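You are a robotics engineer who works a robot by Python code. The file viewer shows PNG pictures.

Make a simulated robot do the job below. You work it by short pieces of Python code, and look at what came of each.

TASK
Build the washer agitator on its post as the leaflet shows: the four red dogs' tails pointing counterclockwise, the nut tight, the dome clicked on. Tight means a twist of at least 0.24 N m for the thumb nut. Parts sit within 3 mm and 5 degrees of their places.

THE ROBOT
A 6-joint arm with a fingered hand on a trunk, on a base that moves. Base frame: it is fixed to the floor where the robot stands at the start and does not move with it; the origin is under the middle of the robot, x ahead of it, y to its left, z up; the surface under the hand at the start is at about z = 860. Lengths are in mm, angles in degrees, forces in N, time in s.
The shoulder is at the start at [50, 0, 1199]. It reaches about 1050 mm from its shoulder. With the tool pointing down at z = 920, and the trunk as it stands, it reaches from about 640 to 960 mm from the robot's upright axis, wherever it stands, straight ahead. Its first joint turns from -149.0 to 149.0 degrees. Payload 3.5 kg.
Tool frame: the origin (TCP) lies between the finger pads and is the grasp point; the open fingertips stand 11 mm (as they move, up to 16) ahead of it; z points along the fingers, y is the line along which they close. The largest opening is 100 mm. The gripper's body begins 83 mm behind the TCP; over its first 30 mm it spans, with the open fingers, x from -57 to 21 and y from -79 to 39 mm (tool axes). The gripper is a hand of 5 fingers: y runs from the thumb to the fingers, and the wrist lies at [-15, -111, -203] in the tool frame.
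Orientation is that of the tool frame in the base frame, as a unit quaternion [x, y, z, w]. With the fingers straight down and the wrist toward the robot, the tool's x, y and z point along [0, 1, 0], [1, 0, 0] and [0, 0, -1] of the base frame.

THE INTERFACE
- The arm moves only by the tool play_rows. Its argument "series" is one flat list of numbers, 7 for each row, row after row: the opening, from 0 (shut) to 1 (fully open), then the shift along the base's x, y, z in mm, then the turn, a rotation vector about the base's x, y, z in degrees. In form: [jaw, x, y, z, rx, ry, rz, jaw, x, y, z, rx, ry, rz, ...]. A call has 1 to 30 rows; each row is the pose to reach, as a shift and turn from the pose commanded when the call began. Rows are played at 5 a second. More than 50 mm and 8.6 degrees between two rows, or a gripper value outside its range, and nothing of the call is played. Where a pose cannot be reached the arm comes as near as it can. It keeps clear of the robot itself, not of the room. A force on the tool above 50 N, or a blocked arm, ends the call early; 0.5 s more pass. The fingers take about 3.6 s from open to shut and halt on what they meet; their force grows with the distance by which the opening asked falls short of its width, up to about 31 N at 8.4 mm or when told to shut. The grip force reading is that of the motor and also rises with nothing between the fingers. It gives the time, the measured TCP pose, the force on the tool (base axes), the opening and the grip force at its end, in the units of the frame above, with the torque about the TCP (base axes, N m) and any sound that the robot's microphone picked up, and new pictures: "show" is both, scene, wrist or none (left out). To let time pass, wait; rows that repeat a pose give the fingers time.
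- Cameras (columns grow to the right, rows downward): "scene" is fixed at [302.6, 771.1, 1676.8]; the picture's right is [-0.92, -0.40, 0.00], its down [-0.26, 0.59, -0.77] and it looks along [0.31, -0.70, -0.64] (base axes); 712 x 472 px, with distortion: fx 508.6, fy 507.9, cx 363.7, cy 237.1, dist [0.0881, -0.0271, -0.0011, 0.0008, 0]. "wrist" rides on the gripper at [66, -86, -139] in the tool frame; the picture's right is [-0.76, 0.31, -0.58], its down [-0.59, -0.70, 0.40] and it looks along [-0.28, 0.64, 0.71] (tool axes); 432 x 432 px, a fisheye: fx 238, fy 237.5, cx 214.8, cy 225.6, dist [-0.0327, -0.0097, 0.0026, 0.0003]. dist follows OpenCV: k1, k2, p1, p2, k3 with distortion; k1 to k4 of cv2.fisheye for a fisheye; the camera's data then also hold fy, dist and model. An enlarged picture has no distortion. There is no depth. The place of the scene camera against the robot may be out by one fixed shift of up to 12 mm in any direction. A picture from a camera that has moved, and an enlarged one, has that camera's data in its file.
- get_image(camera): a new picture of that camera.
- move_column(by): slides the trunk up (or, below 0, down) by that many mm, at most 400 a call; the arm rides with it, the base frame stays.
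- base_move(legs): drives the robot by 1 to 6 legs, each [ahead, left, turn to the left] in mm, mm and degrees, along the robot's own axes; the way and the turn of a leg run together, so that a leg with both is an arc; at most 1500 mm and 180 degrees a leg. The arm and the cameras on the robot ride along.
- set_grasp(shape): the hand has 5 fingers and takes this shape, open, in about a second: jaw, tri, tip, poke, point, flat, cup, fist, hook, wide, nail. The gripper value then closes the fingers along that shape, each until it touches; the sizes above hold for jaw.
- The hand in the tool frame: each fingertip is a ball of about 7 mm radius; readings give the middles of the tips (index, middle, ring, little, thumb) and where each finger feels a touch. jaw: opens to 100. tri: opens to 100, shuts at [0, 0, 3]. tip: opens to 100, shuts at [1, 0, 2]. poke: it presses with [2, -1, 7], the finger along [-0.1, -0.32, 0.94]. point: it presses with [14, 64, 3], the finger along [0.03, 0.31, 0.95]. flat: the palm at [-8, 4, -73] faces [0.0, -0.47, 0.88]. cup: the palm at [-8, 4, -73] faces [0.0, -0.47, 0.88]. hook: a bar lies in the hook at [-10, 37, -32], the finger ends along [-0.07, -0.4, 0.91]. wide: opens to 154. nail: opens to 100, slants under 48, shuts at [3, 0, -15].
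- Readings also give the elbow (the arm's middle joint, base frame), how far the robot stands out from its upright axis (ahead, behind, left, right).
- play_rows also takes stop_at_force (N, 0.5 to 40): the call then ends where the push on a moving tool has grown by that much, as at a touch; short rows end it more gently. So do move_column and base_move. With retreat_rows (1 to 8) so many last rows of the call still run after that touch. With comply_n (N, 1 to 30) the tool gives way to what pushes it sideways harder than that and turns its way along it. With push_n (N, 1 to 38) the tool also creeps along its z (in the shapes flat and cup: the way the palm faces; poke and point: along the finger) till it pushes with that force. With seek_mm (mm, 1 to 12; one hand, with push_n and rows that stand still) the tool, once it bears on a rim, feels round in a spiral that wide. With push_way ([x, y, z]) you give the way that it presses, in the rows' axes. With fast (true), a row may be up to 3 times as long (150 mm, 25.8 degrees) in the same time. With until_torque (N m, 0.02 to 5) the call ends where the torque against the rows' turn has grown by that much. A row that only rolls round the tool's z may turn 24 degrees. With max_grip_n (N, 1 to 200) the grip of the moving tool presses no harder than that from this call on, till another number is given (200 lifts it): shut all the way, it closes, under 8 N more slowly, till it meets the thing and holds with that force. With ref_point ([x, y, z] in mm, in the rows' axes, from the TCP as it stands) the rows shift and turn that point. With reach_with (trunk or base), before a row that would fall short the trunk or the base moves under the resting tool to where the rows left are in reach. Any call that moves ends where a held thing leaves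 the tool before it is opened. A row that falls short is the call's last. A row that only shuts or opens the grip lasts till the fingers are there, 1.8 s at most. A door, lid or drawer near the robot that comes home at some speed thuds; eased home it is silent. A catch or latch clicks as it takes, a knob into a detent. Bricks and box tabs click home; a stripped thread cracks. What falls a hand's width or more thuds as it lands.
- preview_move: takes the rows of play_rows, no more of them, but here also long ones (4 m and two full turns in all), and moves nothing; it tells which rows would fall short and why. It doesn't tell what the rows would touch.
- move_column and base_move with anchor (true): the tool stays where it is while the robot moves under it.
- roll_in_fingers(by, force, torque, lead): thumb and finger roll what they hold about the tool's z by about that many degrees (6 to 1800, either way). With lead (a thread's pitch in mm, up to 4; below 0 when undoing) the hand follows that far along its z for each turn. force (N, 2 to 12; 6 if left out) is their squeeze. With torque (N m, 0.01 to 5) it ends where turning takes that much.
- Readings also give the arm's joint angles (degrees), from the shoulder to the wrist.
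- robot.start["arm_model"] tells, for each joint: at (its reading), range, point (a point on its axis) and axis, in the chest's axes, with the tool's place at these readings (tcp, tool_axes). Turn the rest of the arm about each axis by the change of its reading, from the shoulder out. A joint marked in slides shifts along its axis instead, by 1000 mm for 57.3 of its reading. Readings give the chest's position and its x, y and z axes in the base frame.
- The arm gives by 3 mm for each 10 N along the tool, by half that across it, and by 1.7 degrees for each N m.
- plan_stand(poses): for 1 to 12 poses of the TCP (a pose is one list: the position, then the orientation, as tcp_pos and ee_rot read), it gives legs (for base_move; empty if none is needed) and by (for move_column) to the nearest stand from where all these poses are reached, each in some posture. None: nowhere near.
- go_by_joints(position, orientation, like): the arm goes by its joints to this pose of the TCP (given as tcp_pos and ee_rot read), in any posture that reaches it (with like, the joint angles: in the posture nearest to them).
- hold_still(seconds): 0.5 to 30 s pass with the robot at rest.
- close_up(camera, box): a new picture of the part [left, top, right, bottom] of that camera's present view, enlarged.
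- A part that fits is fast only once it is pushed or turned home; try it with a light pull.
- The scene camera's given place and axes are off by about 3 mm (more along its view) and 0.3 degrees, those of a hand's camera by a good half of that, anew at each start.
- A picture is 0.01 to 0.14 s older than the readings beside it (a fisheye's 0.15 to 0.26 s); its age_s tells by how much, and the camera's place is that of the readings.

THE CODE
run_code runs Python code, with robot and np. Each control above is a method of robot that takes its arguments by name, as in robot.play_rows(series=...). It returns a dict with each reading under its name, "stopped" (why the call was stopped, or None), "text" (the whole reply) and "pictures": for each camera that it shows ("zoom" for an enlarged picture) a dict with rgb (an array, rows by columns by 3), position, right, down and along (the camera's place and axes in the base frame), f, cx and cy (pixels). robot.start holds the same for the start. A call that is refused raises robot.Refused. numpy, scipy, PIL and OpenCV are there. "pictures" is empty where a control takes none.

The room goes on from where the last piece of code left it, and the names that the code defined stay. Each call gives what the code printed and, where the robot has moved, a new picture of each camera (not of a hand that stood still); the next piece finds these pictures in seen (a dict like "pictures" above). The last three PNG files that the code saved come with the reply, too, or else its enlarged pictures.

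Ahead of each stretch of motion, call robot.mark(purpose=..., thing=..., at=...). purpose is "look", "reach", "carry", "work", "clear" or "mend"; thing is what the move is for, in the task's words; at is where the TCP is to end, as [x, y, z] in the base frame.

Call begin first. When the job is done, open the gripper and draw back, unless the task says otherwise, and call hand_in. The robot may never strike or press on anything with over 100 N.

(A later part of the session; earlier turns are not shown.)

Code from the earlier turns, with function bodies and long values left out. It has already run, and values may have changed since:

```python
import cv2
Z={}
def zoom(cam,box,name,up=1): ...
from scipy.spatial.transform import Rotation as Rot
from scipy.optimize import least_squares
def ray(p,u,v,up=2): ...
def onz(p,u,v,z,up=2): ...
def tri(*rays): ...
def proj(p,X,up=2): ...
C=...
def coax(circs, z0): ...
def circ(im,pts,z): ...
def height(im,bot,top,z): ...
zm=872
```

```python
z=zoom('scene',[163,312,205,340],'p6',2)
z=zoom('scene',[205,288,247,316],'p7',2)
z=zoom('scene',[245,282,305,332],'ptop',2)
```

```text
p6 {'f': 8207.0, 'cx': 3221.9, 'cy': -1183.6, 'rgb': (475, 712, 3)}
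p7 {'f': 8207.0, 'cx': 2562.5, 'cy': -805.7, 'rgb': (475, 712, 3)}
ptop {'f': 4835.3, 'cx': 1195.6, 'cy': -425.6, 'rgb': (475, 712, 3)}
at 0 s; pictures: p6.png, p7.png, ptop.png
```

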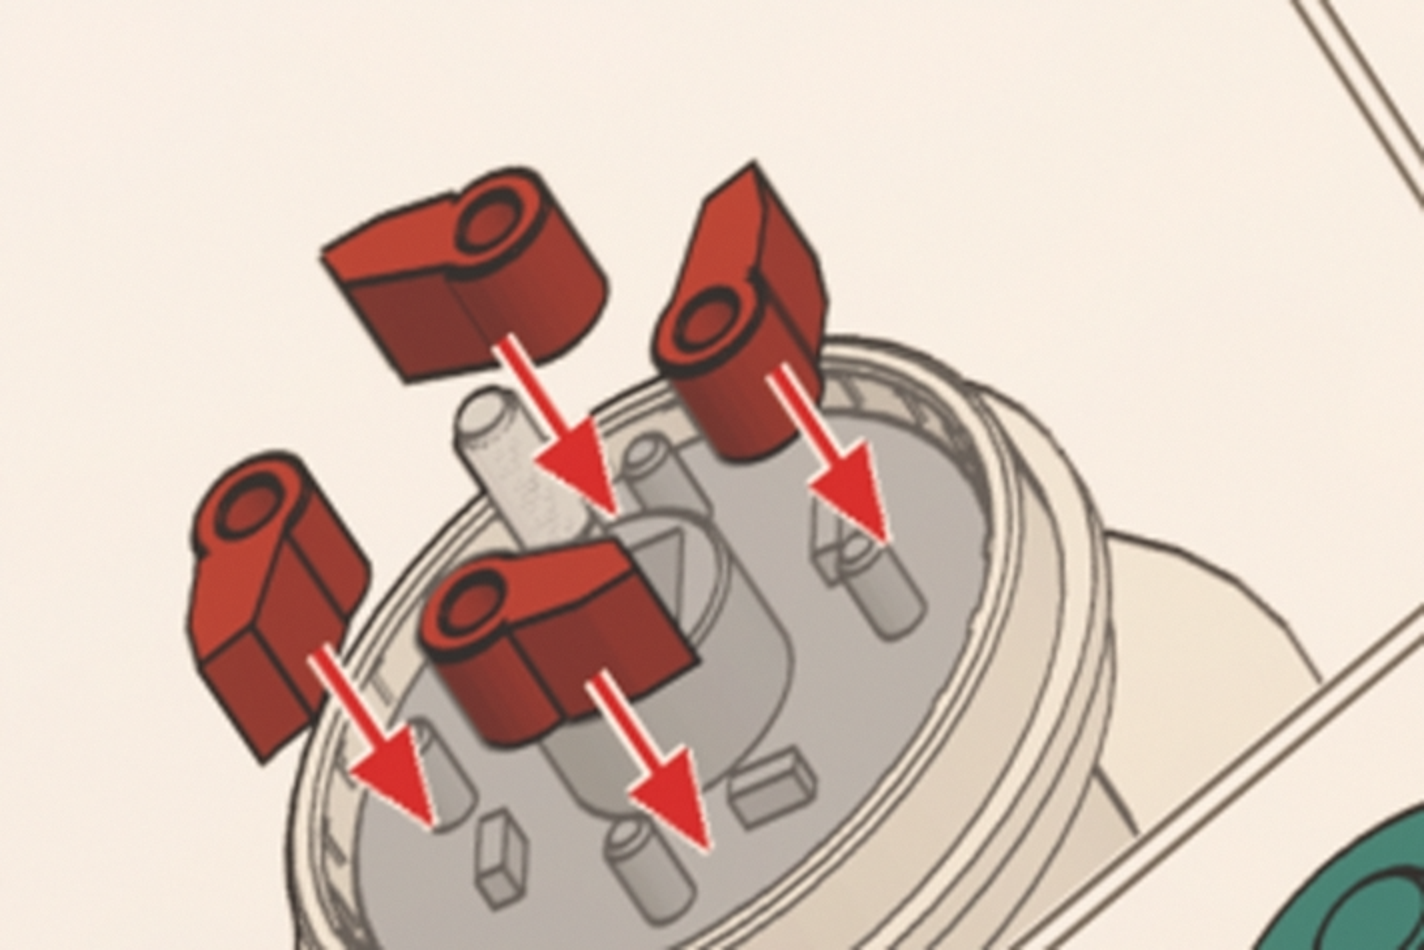

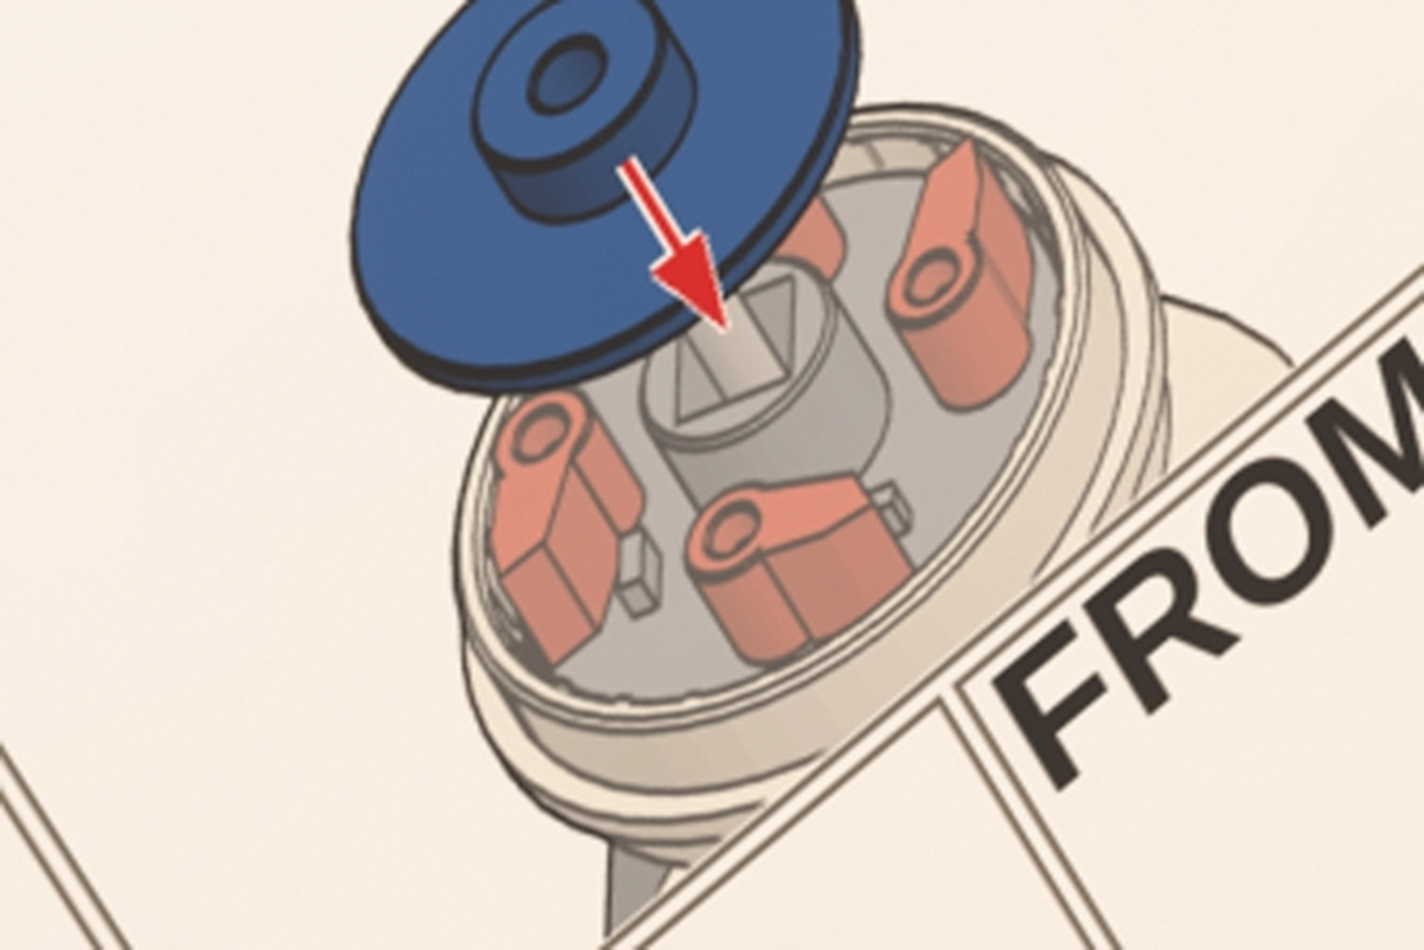

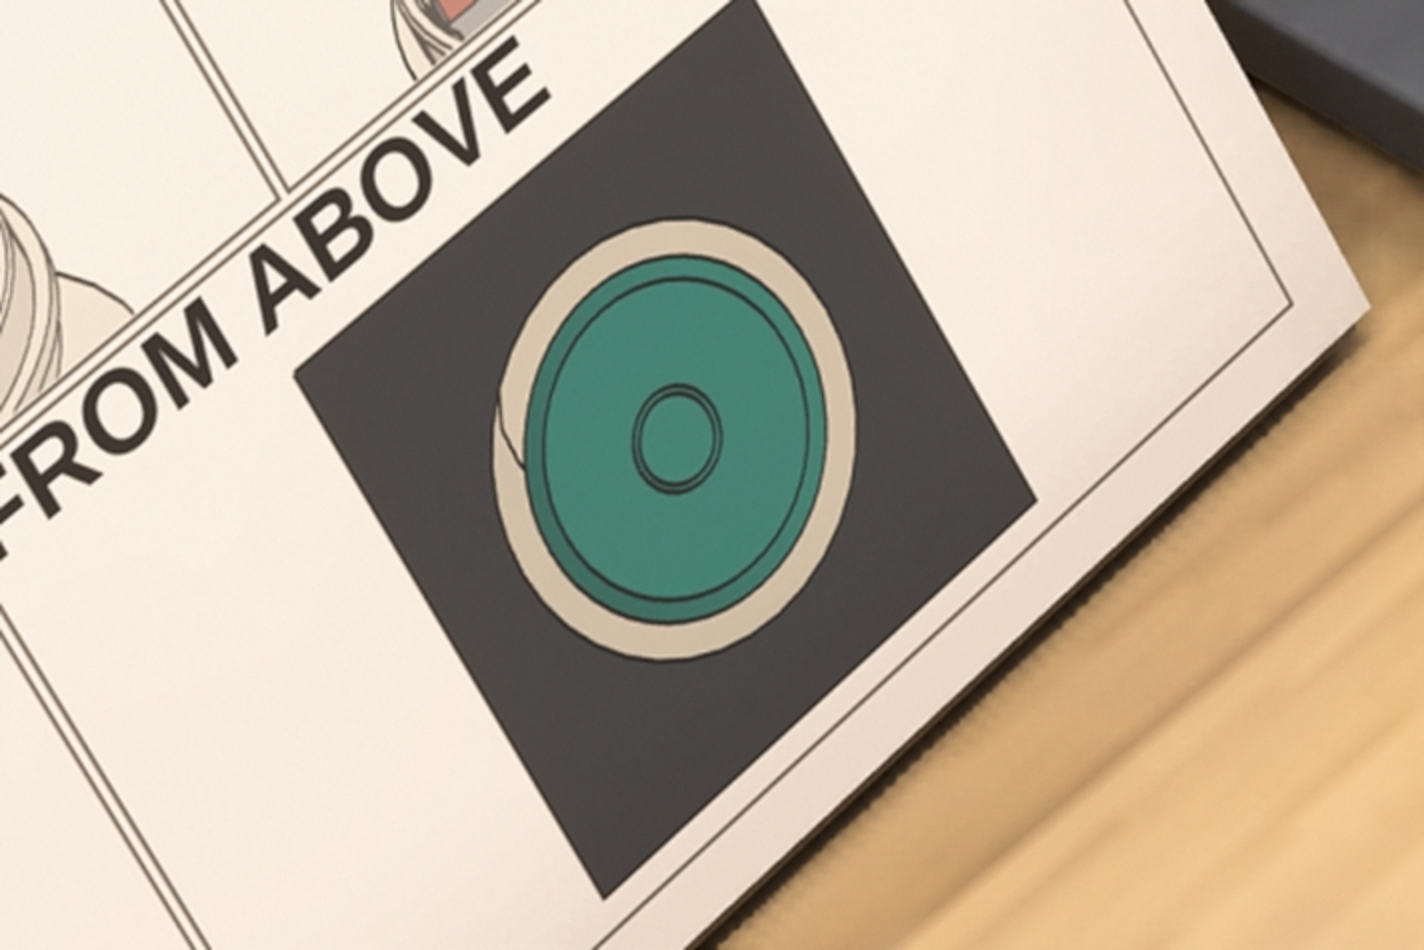

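```python
H=cv2.getPerspectiveTransform(np.float32([(470,602),(707,320),(493,222),(247,505)]),np.float32([(0,-27),(27,0),(0,27),(-27,0)]))
def hh(p,k):
    q=cv2.perspectiveTransform(np.float32([[p]]),H)[0,0]
    a=np.radians(-90*k);q=np.array([[np.cos(a),-np.sin(a)],[np.sin(a),np.cos(a)]])@q-[27,0]
    return q,np.degrees(np.arctan2(q[1],q[0])),np.hypot(*q)
print('tip',hh((754,162),0),hh((323,255),1),hh((199,660),2),hh((637,571),3))
print('c',hh((706,203),0),hh((342,285),1),hh((251,626),2),hh((617,538),3))
print('b',hh((762,228),0),hh((385,213),1),hh((189,605),2),hh((575,610),3))
print('d',hh((678,287),0),hh((445,272),1),hh((288,537),2),hh((510,555),3))
for k,(im,h,t,c) in {'A':('cam0',(1273,607),(1110,575),(1134,605)),'B':('dogs0',(897,618),(942,713),(970,692)),'C':('dogs0',(1093,437),(979,366),(974,393)),'D':('dogs0',(664,170),(517,143),(537,168))}.items():
    h,t,c=[onz(im,*q,zm+15) for q in (h,t,c)]
    print(k,h,np.degrees(np.arctan2(*(t-h)[1::-1])),np.linalg.norm(t-h),np.degrees(np.arctan2(*(c-h)[1::-1])),np.linalg.norm(c-h))
sq=[onz('stud0',*p,zm+132) for p in [(601,527),(718,583),(815,510)]]
print(sq,[np.degrees(np.arctan2(*(sq[i]-sq[1])[1::-1])) for i in (0,2)])
pl=[onz('post0',*p,zm+6) for p in [(780,455),(1170,651),(857,922)]]
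print(pl,[np.degrees(np.arctan2(*(pl[i]-pl[1])[1::-1])) for i in (0,2)])
print(height('post0',(1170,688),(1170,651),zm-4),height('post0',(660,836),(660,806),zm+6))
```

```text
tip (array([ 4.88, 20.85]), np.float64(76.83485542879309), np.float64(21.410408595970175)) (array([ 4.75, 20.09]), np.float64(76.6861619195046), np.float64(20.645328955401904)) (array([ 4.29, 19.21]), np.float64(77.40513221820595), np.float64(19.683172238287774)) (array([ 5.66, 20.  ]), np.float64(74.19496936531255), np.float64(20.78473897585587))
c (array([-0.89, 17.51]), np.float64(92.9168326121335), np.float64(17.53098824591285)) (array([-0.68, 17.61]), np.float64(92.21782432107678), np.float64(17.62164794908492)) (array([-1.43, 17.44]), np.float64(94.68014768982431), np.float64(17.498861662607247)) (array([-0.36, 17.33]), np.float64(91.2060749240231), np.float64(17.33180260825084))
b (array([ 6.31, 10.46]), np.float64(58.898931122598356), np.float64(12.21198826593029)) (array([ 7.43, 13.06]), np.float64(60.369705147180845), np.float64(15.021457961596925)) (array([ 5.89, 10.87]), np.float64(61.55740802371307), np.float64(12.357026803337945)) (array([ 7.52, 12.7 ]), np.float64(59.371849171472704), np.float64(14.76037994390014))
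d (array([-3.83,  6.63]), np.float64(120.02293065887496), np.float64(7.655136474089365)) (array([-4.62,  5.42]), np.float64(130.42042527075267), np.float64(7.123845208061008)) (array([-5.02,  6.94]), np.float64(125.91353358171979), np.float64(8.563371326216739)) (array([-4.37,  4.46]), np.float64(134.4146135369973), np.float64(6.244672175267102))
A [ 486.03 -229.14  887.  ] 5.450317851141673 20.310271455097308 22.353138030276423 17.10414596124065
B [ 458.02 -329.57  887.  ] 119.88382039877547 20.513042906231842 136.15612000518664 17.235829064295952
C [ 444.07 -379.62  887.  ] -29.608173437440755 20.32814138103567 -12.160201787730697 17.187878554421317
D [ 512.3  -418.35  887.  ] 4.6583432916423915 20.275056508047317 22.06475426275203 17.321718916185425
[array([ 714.68,   21.46, 1004.  ]), array([ 700.13,   24.78, 1004.  ]), array([ 696.46,   10.5 , 1004.  ])] [np.float64(-12.866498786378763), np.float64(-104.3913896782659)]
[array([717.84, -74.07, 878.  ]), array([604.92, -46.74, 878.  ]), array([635.2 ,  62.36, 878.  ])] [np.float64(-13.609893359515132), np.float64(74.49124270148273)]
11.692077395050205 9.301713976922201
at 0 s; pictures: none, as the robot has not moved
```

```python
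z=zoom('scene',[510,0,630,80],'hand0',2)
print(onz('blk0',980,150,868),onz('blk0',1424,325,868),onz('blk0',680,161,872),onz('blk0',520,115,868))
```

```text
hand0 {'f': 3061.0, 'cx': -852.1, 'cy': 1393.8, 'rgb': (475, 712, 3)}
[ 639.65 -516.09  868.  ] [ 566.04 -496.07  868.  ] [ 677.61 -489.01  872.  ] [ 705.57 -497.96  868.  ]
at 0 s; pictures: hand0.png
```

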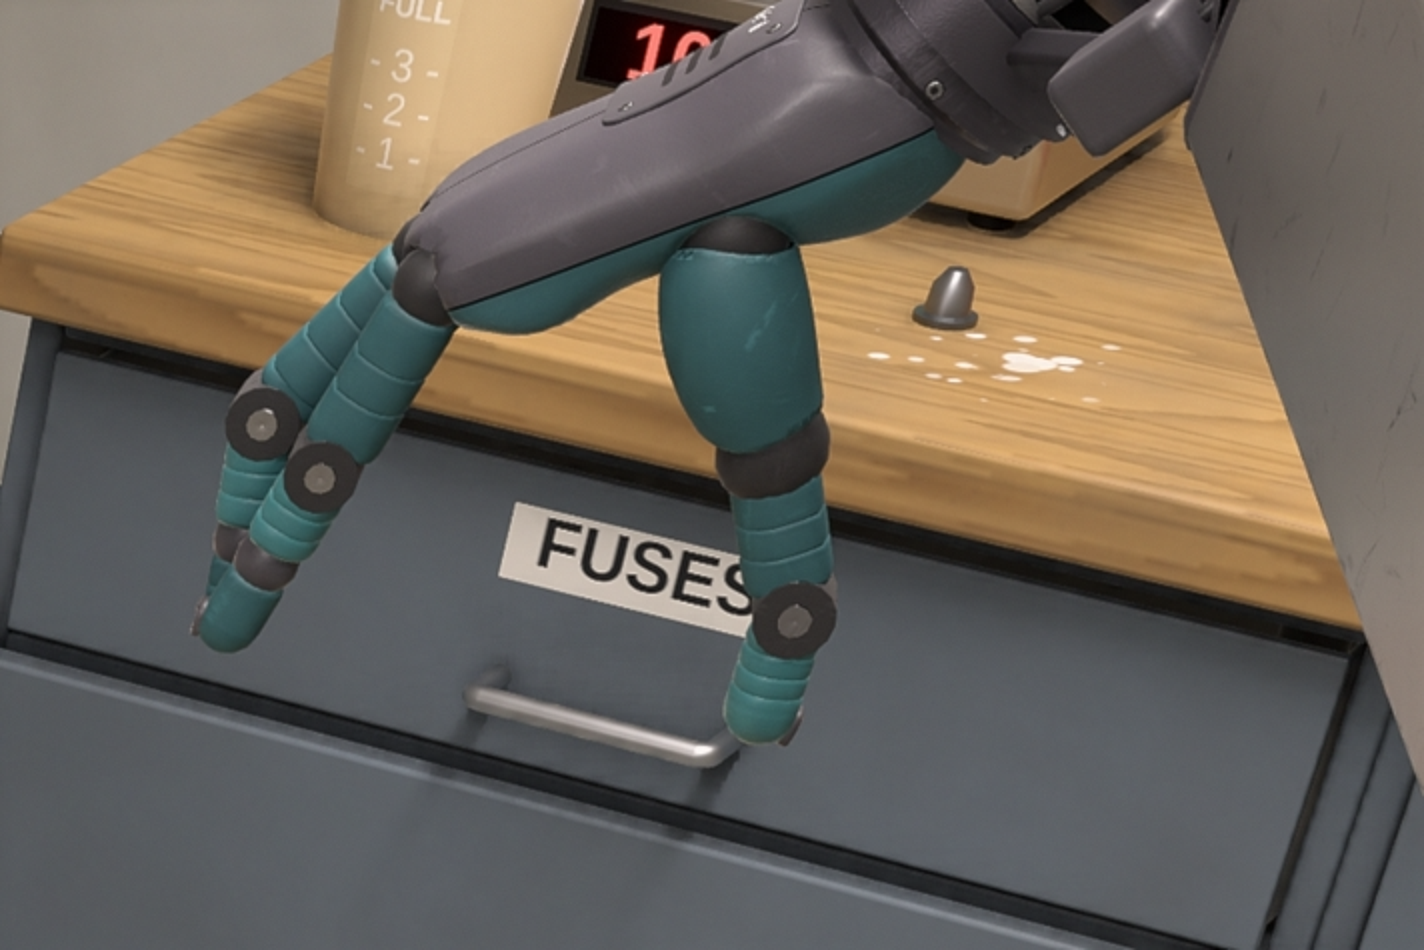

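```python
def Rt(psi,ty=0,tx=0):
    R0=np.array([[0,1,0],[1,0,0],[0,0,-1.]]).T
    return Rot.from_euler('z',psi,degrees=True)*Rot.from_matrix(R0)*Rot.from_euler('y',ty,degrees=True)*Rot.from_euler('x',tx,degrees=True)
def chk(p,psi,base):
    R=Rt(psi);w=np.array(p)+R.apply([-15,-111,-203]);s=np.array([base[0]+50,base[1],1199])
    d=w-s;L=np.linalg.norm(d);a=R.apply([0,.6,.8])
    return round(L),round(np.degrees(np.arccos(a@d/L)))
poses={'blk':([636,-425,875],0),'aug':([696,-203,965],15),'yel':([573,-141,875],15),'cam':([570,-240,885],30),
'A-':([495,-228,880],-85),'A+':([495,-228,880],95),'B':([452,-320,880],30),'C+':([454,-385,880],61),'C-':([454,-385,880],-119),'D-':([523,-417,880],-85),'D+':([523,-417,880],95),
'blue':([552,-341,880],20),'nut':([483,-177,880],30),'dome':([665,-315,940],15),
'p-28':([704,19,1020],-28),'p62':([704,19,1020],62),'p-118':([704,19,1020],-118),'p152':([704,19,1020],152),'phigh':([704,19,1170],15)}
for k,(p,psi) in poses.items(): print(k,chk(p,psi,(0,0)),chk(p,psi,(-100,0)),chk(p,psi,(-80,100)))
print(robot.plan_stand(poses=[list(p)+list(Rt(psi).as_quat()) for k,(p,psi) in poses.items() if k not in('p152',)])['text'])
print(robot.start['ee_rot'],robot.start['tcp_pos'])
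print(onz(robot.start['pictures']['scene'],432,140,868,1))
```

```text
blk (659, 55) (734, 53) (784, 57)
aug (597, 60) (689, 59) (713, 62)
yel (474, 49) (564, 49) (587, 54)
cam (542, 66) (624, 64) (664, 70)
A- (452, 66) (546, 70) (558, 63)
A+ (590, 103) (672, 102) (712, 106)
B (512, 74) (579, 71) (638, 76)
C+ (620, 95) (684, 92) (747, 97)
C- (538, 78) (624, 82) (659, 78)
D- (556, 57) (639, 61) (677, 57)
D+ (734, 110) (805, 108) (860, 111)
blue (575, 65) (649, 63) (700, 68)
nut (439, 63) (521, 61) (559, 68)
dome (627, 63) (711, 61) (750, 65)
p-28 (553, 62) (652, 62) (631, 59)
p62 (622, 80) (721, 79) (720, 84)
p-118 (704, 113) (803, 113) (774, 109)
p152 (760, 124) (860, 124) (848, 126)
phigh (578, 72) (674, 70) (666, 72)
Traceback (most recent call last):
  File "code12", line 14, in <module>
    print(robot.plan_stand(poses=[list(p)+list(Rt(psi).as_quat()) for k,(p,psi) in poses.items() if k not in('p152',)])['text'])
          ~~~~~~~~~~~~~~~~^^^^^^^^^^^^^^^^^^^^^^^^^^^^^^^^^^^^^^^^^^^^^^^^^^^^^^^^^^^^^^^^^^^^^^^^^^^^^^^^^^^^^^^^^^^^^
Refused: poses must be a list of 1 to 12 entries
at 0 s; pictures: none, as the robot has not moved
```

```python
last=robot.start
LOG=[]
def pose(r=None):
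    r=r or last
    return np.array(r['tcp_pos'],float),Rot.from_quat(r['ee_rot'])
def ypr(R):
    M=R.as_matrix();psi=np.degrees(np.arctan2(M[1,1],M[0,1]))
    e=(Rt(psi).inv()*R).as_euler('YXZ',degrees=True)
    return np.array([psi,e[0],e[1]])
def rep(r,full=False):
    global last
    last=r;LOG.append({k:v for k,v in r.items() if k!='pictures'})
    if full: print(r['text']);print('ypr',ypr(pose()[1]));return r
    skip=('stopped','text','t','tcp_pos','ee_rot','ft_force','torque','width','grasp_force','shape','fingertips','joint angles','elbow','trunk travel left (down, up)','robot x, y, heading','stands out','chest position','chest axes','pictures')
    print('t',r['t'],'p',np.array(r['tcp_pos']),'ypr',ypr(pose()[1]),'F',np.array(r['ft_force']),'T',np.array(r['torque']),'w',r['width'],'g',r['grasp_force'],'stop',r['stopped'],{k:v for k,v in r.items() if k not in skip})
    return r
cmdp,cmdR=pose();jaw=1.0
def rows_for(way,j=None,v=40,w=7.5,minrows=2):
    # way: list of (p,R); smooth path through rounded corners
    P=[cmdp]+[np.array(p,float) for p,R in way];Rs=[cmdR]+[R for p,R in way]
    V=[np.zeros(3)]+[(R*cmdR.inv()).as_rotvec(degrees=True) for R in Rs[1:]]
    X=np.c_[np.array(P)-cmdp,np.array(V)]
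    seg=np.array([max(np.linalg.norm(d[:3])/v,np.linalg.norm(d[3:])/w,1e-6) for d in np.diff(X,axis=0)])
    s=np.r_[0,np.cumsum(seg)];n=max(int(np.ceil(s[-1])),1)
    Y=np.array([np.interp(np.linspace(0,s[-1],n+1),s,X[:,k]) for k in range(6)]).T
    if n>=2:
        Y=np.r_[Y[:1],Y,Y[-1:],Y[-1:]];Y=np.r_[Y[:1],Y]
        Y=(Y[:-2]+Y[1:-1]+Y[2:])/3
    Y=Y[1:]
    while len(Y)<minrows: Y=np.r_[Y,Y[-1:]]
    jj=jaw if j is None else j
    return np.c_[np.full(len(Y),jj),Y]
def go(way,j=None,v=40,w=7.5,minrows=1,prev=False,full=False,**kw):
    global cmdp,cmdR,jaw
    if isinstance(way,tuple): way=[way]
    Y=rows_for(way,j,v,w,minrows)
    if prev:
        print(len(Y),robot.preview_move(series=Y.ravel().tolist())['text']);return
    r=robot.play_rows(series=Y.ravel().tolist(),**kw)
    rep(r,full);jaw=Y[-1,0]
    if r['stopped'] or 'push_n' in kw or 'comply_n' in kw: cmdp,cmdR=pose()
    else: cmdp,cmdR=np.array(way[-1][0],float),way[-1][1]
    return r
way=[([560,-470,1060],Rt(0,-4)),([628,-420,950],Rt(0,-8))]
print(Rt(0,-8).as_matrix())
go(way,.94,prev=True)
```

```text
[[ 0.    1.    0.  ]
 [ 0.99  0.   -0.14]
 [-0.14  0.   -0.99]]
12 every row is in reach
fingertips at the last pose, as now bent (base frame): [[684.0, -415.0, 948.0], [686.0, -432.0, 947.0], [686.0, -448.0, 953.0], [682.0, -460.0, 976.0], [571.0, -421.0, 947.0]]
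at 0 s; pictures: scene, wrist
```

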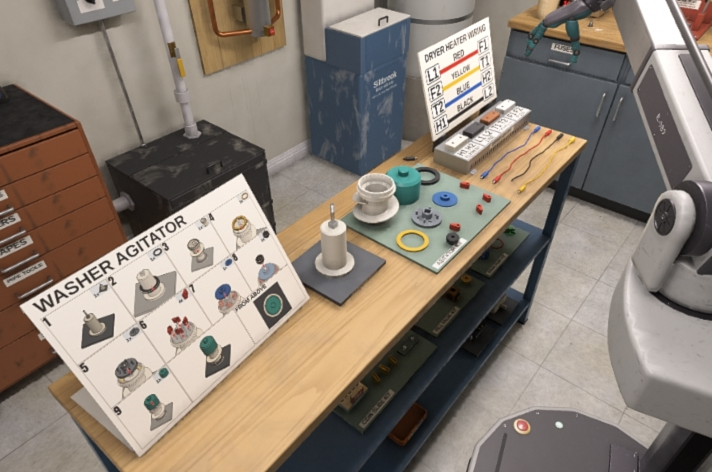

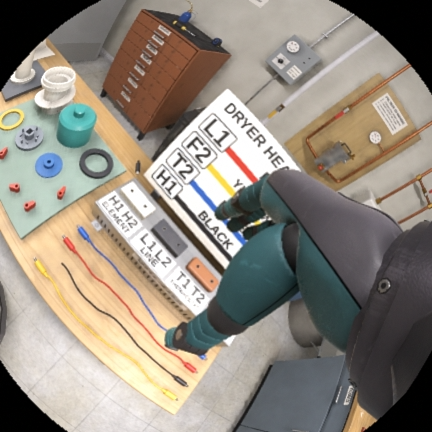

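```python
W={}
def wz(box,name,up=2):
    p=zoom('wrist',box,name,up);W[name]=pose();return p
W['w0a']=W['w0b']=pose()
robot.mark(purpose='reach',thing='black ring',at=[630,-420,878])
r=go(way,.94,full=True)
```

```text
t: 2.9
tcp_pos: [628.3, -420.6, 949.6]
ee_rot: [0.706, 0.704, -0.051, 0.05]
ft_force: [0.1, -0.1, -0.1]
torque: [-0.03, -0.01, 0.03]
width: 93.7
grasp_force: 0.1
shape: jaw
fingertips: [[6.7, 51.4, 0.3], [-11.3, 53.6, 3.8], [-27.1, 53.9, 0.0], [-42.6, 51.4, -19.5], [-0.7, -55.4, 3.8]]
joint angles: [40.9, 85.8, 0.0, 8.2, 22.2, -54.2, -51.4]
elbow: [445.2, -340.2, 1158.7]
joints allow a turn about the tool's z of: [180.0, -110.0]
trunk travel left (down, up): [-694.0, 16.0]
robot x, y, heading: [3.4, -0.9, 0.0]
stands out: [700.0, 313.0, 310.0, 471.0]
chest position: [-2.1, 1.4, 1198.3]
chest axes: [[1.0, 0.0, 0.0008], [0.0, 1.0, 0.0002], [-0.0008, -0.0002, 1.0]]
ypr [-0.17 -8.19  0.07]
at 3 s; pictures: scene, wrist
```

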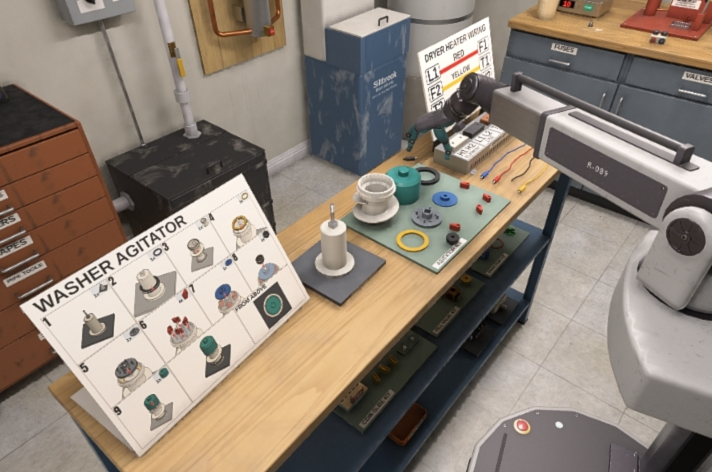

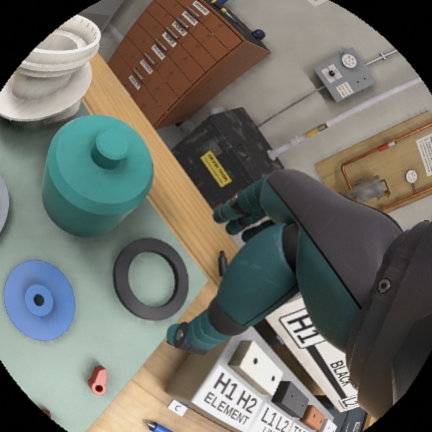

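```python
wz([105,225,215,335],'w1a');wz([0,255,120,405],'w1b');wz([40,105,160,225],'w1c')
print({a:b for a,b in Z['w1a'].items() if a!='rgb'})
```

```text
w1a {'f': 779.5, 'cx': 430.5, 'cy': 2.0, 'rgb': (432, 432, 3)}
w1b {'f': 214.7, 'cx': 460.3, 'cy': -28.7, 'rgb': (432, 432, 3)}
w1c {'f': 506.3, 'cx': 550.6, 'cy': 406.9, 'rgb': (432, 432, 3)}
{'position': array([ 543.7, -334.8, 1080.8]), 'right': array([ 0.3 , -0.67,  0.68]), 'down': array([-0.71, -0.64, -0.31]), 'along': array([ 0.64, -0.38, -0.67]), 'f': 779.5, 'cx': 430.5, 'cy': 2.0, 'age_s': 0.246}
at 3 s; pictures: w1a.png, w1b.png, w1c.png
```

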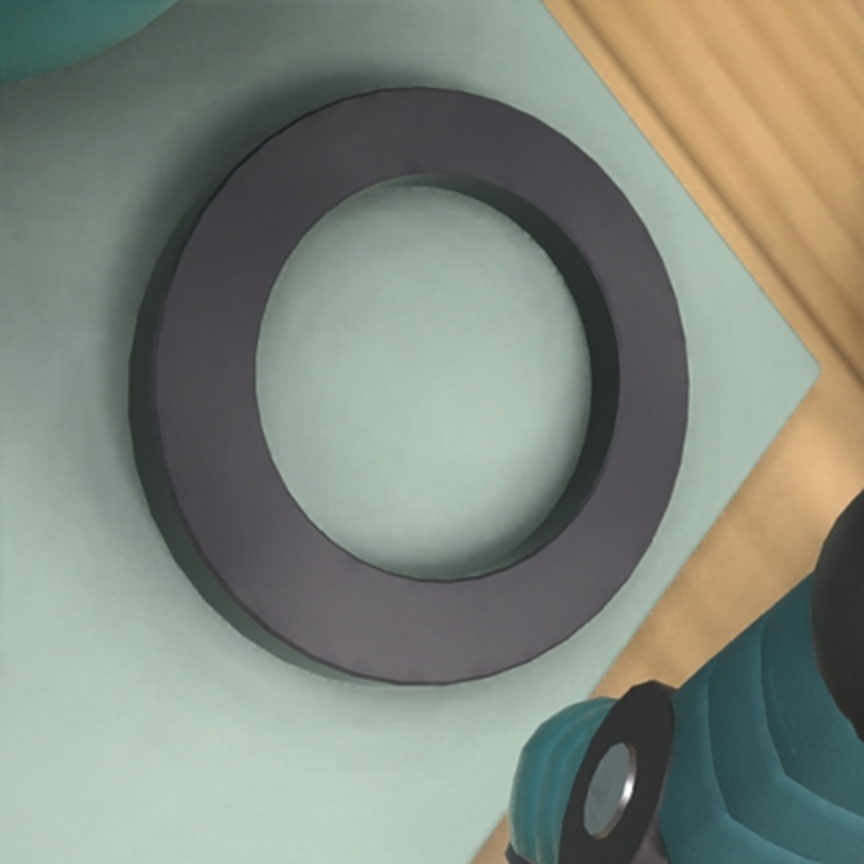

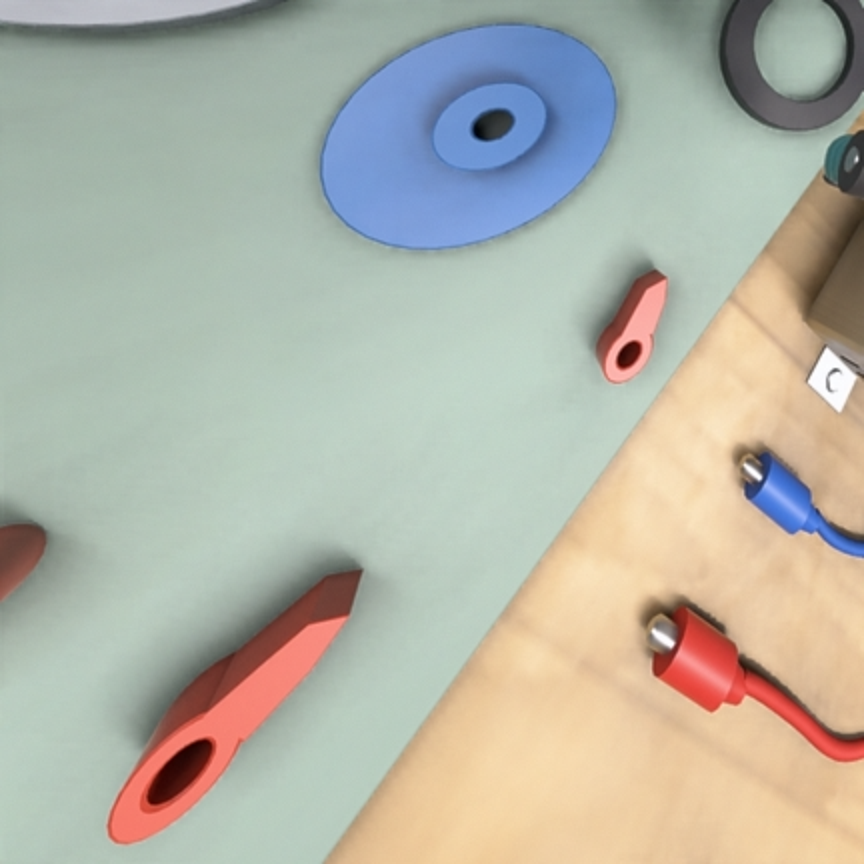

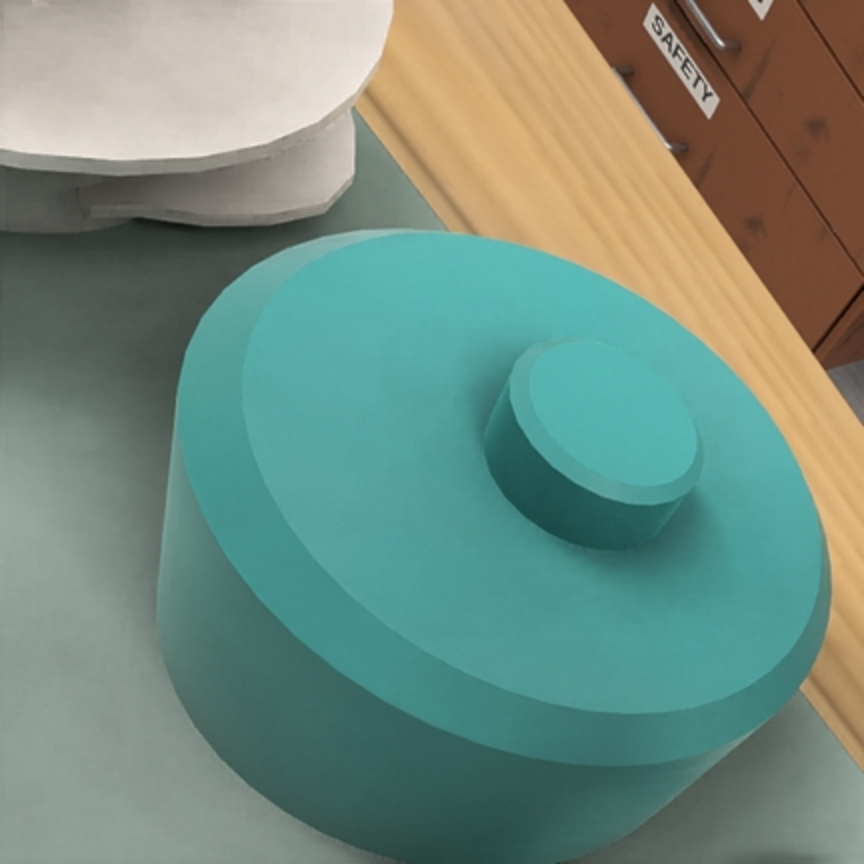

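```python
OBS={k:list(v) for k,v in C.items()}
OBS['blue'].append(('w1b',494,124));OBS['dD'].append(('w1b',629,354));OBS['dC'].append(('w1b',181,773));OBS['dome'].append(('w1c',614,414))
OBS['matc']=[('blk0',680,161),('w1a',820,370)]
VIEW={'w0a':0,'w0b':0,'w1a':1,'w1b':1,'w1c':1}
CAL=np.zeros(12);VN={}
def corr(name,cal=None,vn=None):
    cal=CAL if cal is None else cal; vn=VN if vn is None else vn
    p=dict(Z[name])
    if name in W:
        R=W[name][1];dp=R.apply(cal[6:9]);dR=Rot.from_rotvec(R.apply(cal[9:12]),degrees=True)
        if VIEW.get(name) in vn:
            e=vn[VIEW[name]];dp=dp+e[:3];dR=Rot.from_rotvec(e[3:],degrees=True)*dR
    else: dp=cal[:3];dR=Rot.from_rotvec(cal[3:6],degrees=True)
    p['position']=np.array(p['position'])+dp
    for k in('right','down','along'):p[k]=dR.apply(np.array(p[k]))
    return p
EXTRA=[]
def ba():
    global CAL,VN,PT
    ks=list(OBS);vs=sorted(set(VIEW.values()))
    X0=[tri(*[ray(corr(o[0]),o[1],o[2]) for o in OBS[k]])[0] for k in ks]
    sig=np.r_[[7]*3,[.2]*3,[1.2]*3,[.12]*3]
    names=set(o[0] for k in ks for o in OBS[k])
    def unp(x): return x[:12],{v:x[12+6*i:18+6*i] for i,v in enumerate(vs)},x[12+6*len(vs):].reshape(-1,3)
    def res(x,verb=False):
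        cal,vn,X=unp(x);out=list(cal/sig)
        for v in vs: out+=list(vn[v]/np.r_[[.25]*3,[.05]*3])
        cams={n:corr(n,cal,vn) for n in names}
        for k,xx in zip(ks,X):
            es=[]
            for o in OBS[k]:
                e=proj(cams[o[0]],xx)[0]-o[1:3];out+=list(e/1.5);es.append(e.round(1).tolist())
            if verb: print(k,xx,es)
        for f in EXTRA: out+=list(np.atleast_1d(f(cal,vn,dict(zip(ks,X)))))
        return np.array(out)
    s=least_squares(res,np.r_[CAL,np.zeros(6*len(vs)),np.ravel(X0)])
    CAL,VN,X=unp(s.x);PT=dict(zip(ks,X));res(s.x,True)
    sd=np.sqrt(np.diag(np.linalg.inv(s.jac.T@s.jac)))
    print('CAL',CAL,'\nsd',sd[:12],'pt sd',sd[-3:],'cost',s.cost,VN)
ba()
zmat=PT['dD'][2]-15
print(circ(corr('w1a'),[(256,370),(430,173),(620,380),(445,580),(300,237)],zmat+8),circ(corr('w1a'),[(153,385),(420,87),(689,390),(430,685)],zmat+8),circ(corr('blk0'),[(810,287),(1026,402),(830,511),(670,316),(738,497)],zmat+8))
```

```text
blue [ 549.42 -332.37  879.62] [[-0.4, -0.2], [0.5, 0.6], [-0.7, 0.5]]
dA [ 483.11 -220.11  881.73] [[0.0, 0.0], [0.1, -0.1]]
dB [ 455.61 -321.01  881.42] [[0.0, 0.0], [0.1, -0.1]]
dC [ 441.89 -371.67  881.07] [[0.5, -0.2], [0.7, -0.2], [-0.5, -0.5]]
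dD [ 510.14 -409.46  881.43] [[0.0, 0.1], [-0.3, -0.2], [0.4, 0.1]]
dome [ 662.19 -305.75  948.48] [[1.1, 1.8], [-0.1, -2.1], [1.3, -0.4]]
stud [ 701.9    24.42 1045.51] [[-0.1, -0.1], [-0.3, 0.2]]
nut [ 481.13 -166.22  886.15] [[0.0, 0.0], [0.1, -0.2]]
cam [ 566.59 -230.46  892.52] [[-0.2, -0.2], [-0.7, 0.8]]
plate [601.76 -39.36 870.85] [[-0.1, -0.1], [-0.2, 0.2]]
matc [ 675.91 -480.44  865.86] [[-0.8, -0.8], [-1.0, 0.9]]
CAL [-5.75  6.98 -7.48 -0.05  0.04  0.21 -0.12  0.17 -0.09 -0.02  0.14  0.09] 
sd [3.34 4.38 3.43 0.14 0.16 0.13 1.18 1.19 1.17 0.09 0.09 0.08] pt sd [1.59 1.76 1.87] cost 7.535962358413102 {0: array([ 0.03,  0.03,  0.03,  0.01, -0.02,  0.02]), 1: array([-0.02, -0.04, -0.02,  0.02,  0.01, -0.03])}
[ 633.18 -414.71   57.81    0.12] [ 633.3  -414.86   84.27    0.01] [ 632.68 -415.44   57.78    0.03]
at 3 s; pictures: none, as the robot has not moved
```

```python
r=go(([634,-412.3,884],Rt(0,-8)),v=30)
r=go(([634,-412.3,875],Rt(0,-8)),v=1.5,stop_at_force=2,full=True)
wz([130,170,290,370],'t')
```

```text
t 5.0 p [ 634.8 -411.6  884.6] ypr [-0.16 -8.11 -0.01] F [-0.2  0.1 -1.3] T [-0.01  0.04  0.01] w 93.7 g 0.0 stop None {"joints allow a turn about the tool's z of": [200.0, -130.0]}
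t: 6.7
tcp_pos: [636.2, -413.3, 879.6]
ee_rot: [0.706, 0.704, -0.051, 0.05]
ft_force: [-0.5, 0.0, 0.9]
torque: [0.02, -0.01, 0.0]
width: 93.8
grasp_force: 0.0
shape: jaw
fingertips: [[6.7, 51.4, 0.3], [-11.3, 53.6, 3.8], [-27.1, 53.9, 0.0], [-42.6, 51.4, -19.5], [-0.7, -55.4, 3.8]]
touch: [-, -, -, -, [2.8, -61.1, 11.1]]
joint angles: [39.9, 79.4, 0.0, 8.7, 23.6, -48.0, -53.4]
elbow: [451.3, -336.0, 1106.1]
joints allow a turn about the tool's z of: [200.0, -120.0]
trunk travel left (down, up): [-694.0, 16.0]
robot x, y, heading: [3.4, -0.9, 0.0]
stands out: [706.0, 313.0, 310.0, 463.0]
chest position: [-2.1, 1.4, 1198.2]
chest axes: [[1.0, 0.0, 0.0008], [0.0, 1.0, 0.0002], [-0.0008, -0.0002, 1.0]]
stopped in row 6: the force on the tool changed by as much as was asked; the commanded pose now lies on the row's line, as far along as the tool got
ypr [-0.17 -8.19  0.07]
t {'f': 429.6, 'cx': 227.7, 'cy': 107.7, 'rgb': (432, 432, 3)}
at 7 s; pictures: scene, wrist, t.png
```

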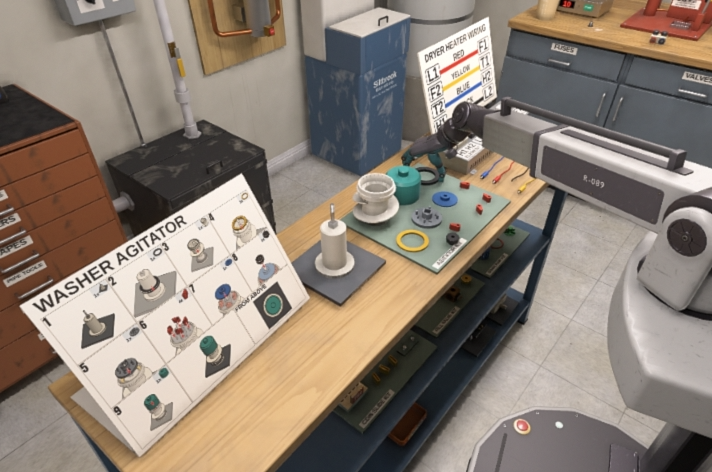

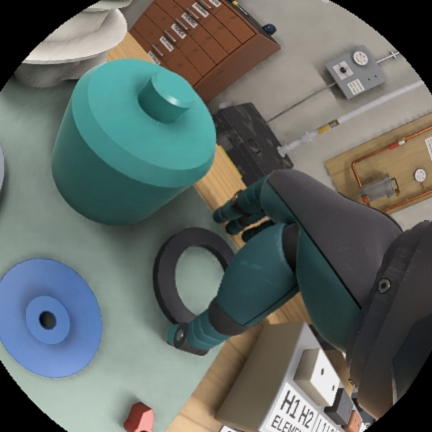

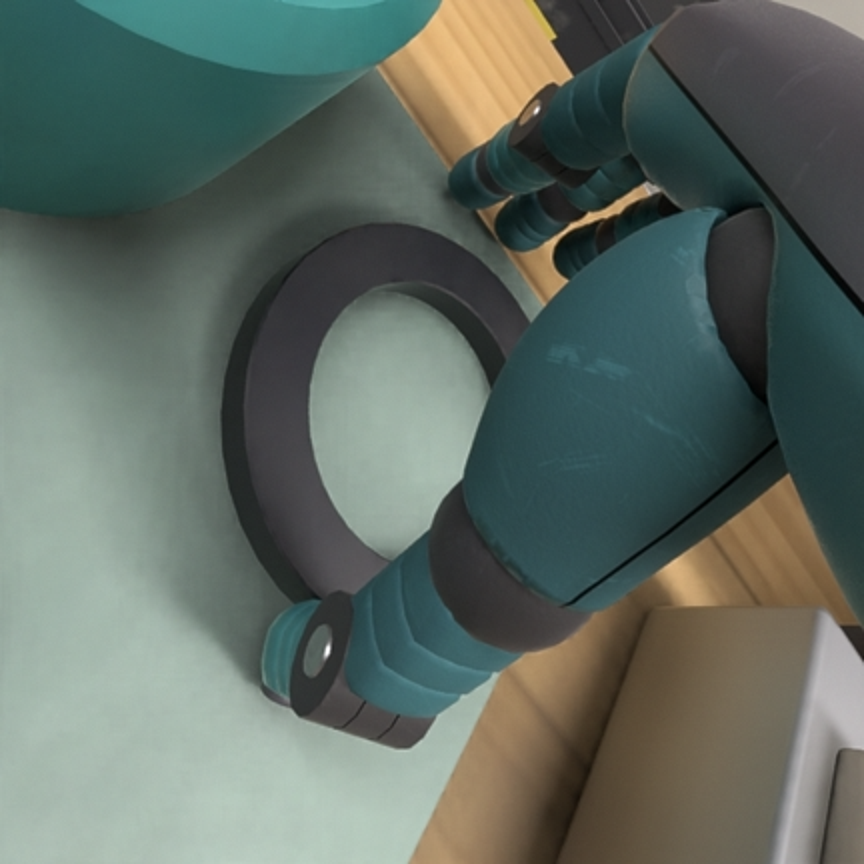

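```python
Z['w2a']=Z['t'];W['w2a']=W['t']
wz([15,285,85,355],'w2b');wz([130,55,205,130],'w2c')
for n in ['w0a','w1a','w2a']:
    p,R=W[n];c=Z[n];Rc=np.c_[c['right'],c['down'],c['along']]
    print(n,R.inv().apply(c['position']-p),(R.inv()*Rot.from_matrix(Rc)).as_rotvec(degrees=True),c['position'])
print(circ(corr('w2a'),[(309,420),(392,282),(340,318),(340,518),(470,316)],zmat+8))
```

```text
w2b {'f': 528.3, 'cx': 766.0, 'cy': -109.5, 'rgb': (432, 432, 3)}
w2c {'f': 804.1, 'cx': 426.1, 'cy': 776.6, 'rgb': (432, 432, 3)}
w0a [  65.3   -85.61 -139.74] [-37.63  45.29 138.82] [ 307.  -569.3 1311.7]
w1a [  65.99  -85.01 -141.95] [-37.6   45.69 138.92] [ 543.7 -334.8 1080.8]
w2a [  67.48  -85.91 -141.46] [-37.41  45.47 138.94] [ 550.7 -326.1 1010.1]
[ 632.42 -416.03   57.09    0.43]
at 7 s; pictures: w2b.png, w2c.png
```

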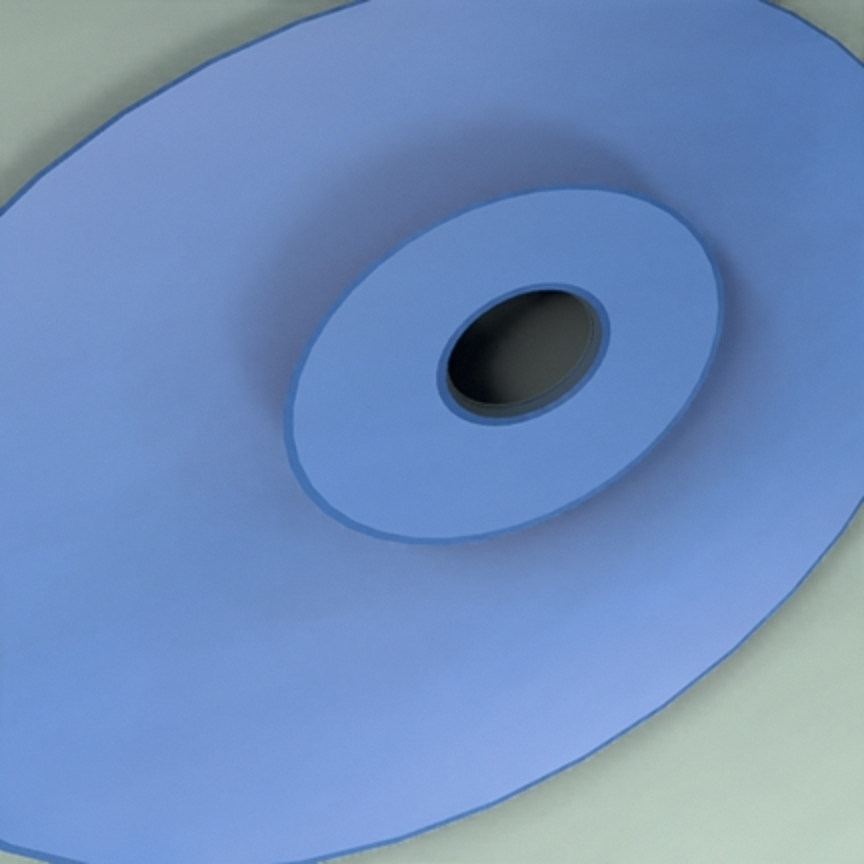

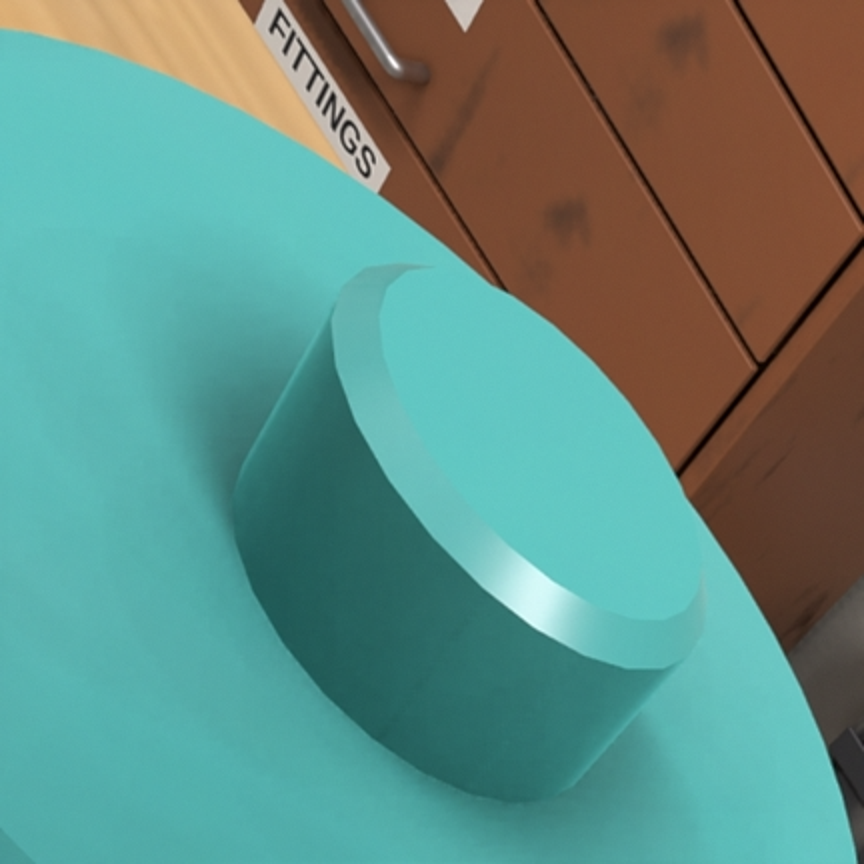

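```python
def grip(j,n=1,full=False,**kw):
    global jaw
    r=robot.play_rows(series=[j,0,0,0,0,0,0]*n,**kw);rep(r,full);jaw=j
    print('tips',r['fingertips']);return r
def go(way,j=None,v=40,w=7.5,minrows=1,prev=False,full=False,**kw):
    global cmdp,cmdR,jaw
    if isinstance(way,tuple): way=[way]
    Y=rows_for(way,j,v,w,minrows)
    if prev:
        print(len(Y),robot.preview_move(series=Y.ravel().tolist())['text']);return
    r=robot.play_rows(series=Y.ravel().tolist(),**kw)
    rep(r,full);jaw=Y[-1,0]
    tgt=np.array(way[-1][0],float)
    if r['stopped']:
        d=tgt-cmdp;L=np.linalg.norm(d)
        if len(way)==1 and L>0.1:
            f=np.clip((pose()[0]-cmdp)@d/L**2,0,1);cmdp=cmdp+f*d;cmdR=Rot.from_rotvec(f*(way[-1][1]*cmdR.inv()).as_rotvec())*cmdR
        else: cmdp,cmdR=pose()
    elif 'push_n' in kw or 'comply_n' in kw: cmdp,cmdR=pose()[0],way[-1][1]
    else: cmdp,cmdR=tgt,way[-1][1]
    return r
def rel(d,**kw): return go((cmdp+np.array(d,float),cmdR),**kw)
cmdp=np.array([634,-412.3,879.]);cmdR=Rt(0,-8)
r=grip(.72,2,max_grip_n=8)
robot.mark(purpose='carry',thing='black ring',at=[702,27,975])
if r['width']>78: r=rel([0,0,30],v=10)
wz([130,170,290,370],'t');zoom('scene',[385,135,465,188],'s',2)
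```

```text
t 8.2 p [ 636.6 -412.4  880.7] ypr [-0.27 -8.11  0.3 ] F [-0.9 -0.6  1.4] T [-0.01  0.17 -0.02] w 77.5 g 7.9 stop None {'mean force': [-0.94, 0.02, 2.01], 'touch': [[3.5, 41.5, 3.1], [-11.0, 40.9, 4.3], None, None, [1.6, -43.9, 6.4]], "joints allow a turn about the tool's z of": [200.0, -120.0]}
tips [[5.8, 45.2, 2.9], [-11.6, 46.2, 3.7], [-27.1, 41.6, 1.2], [-43.8, 41.3, -14.6], [-0.9, -46.3, 2.4]]
t {'f': 429.6, 'cx': 227.7, 'cy': 107.7, 'rgb': (432, 432, 3)}
s {'f': 4550.3, 'cx': -190.0, 'cy': 911.1, 'rgb': (475, 712, 3)}
at 8 s; pictures: scene, wrist, t.png, s.png
```

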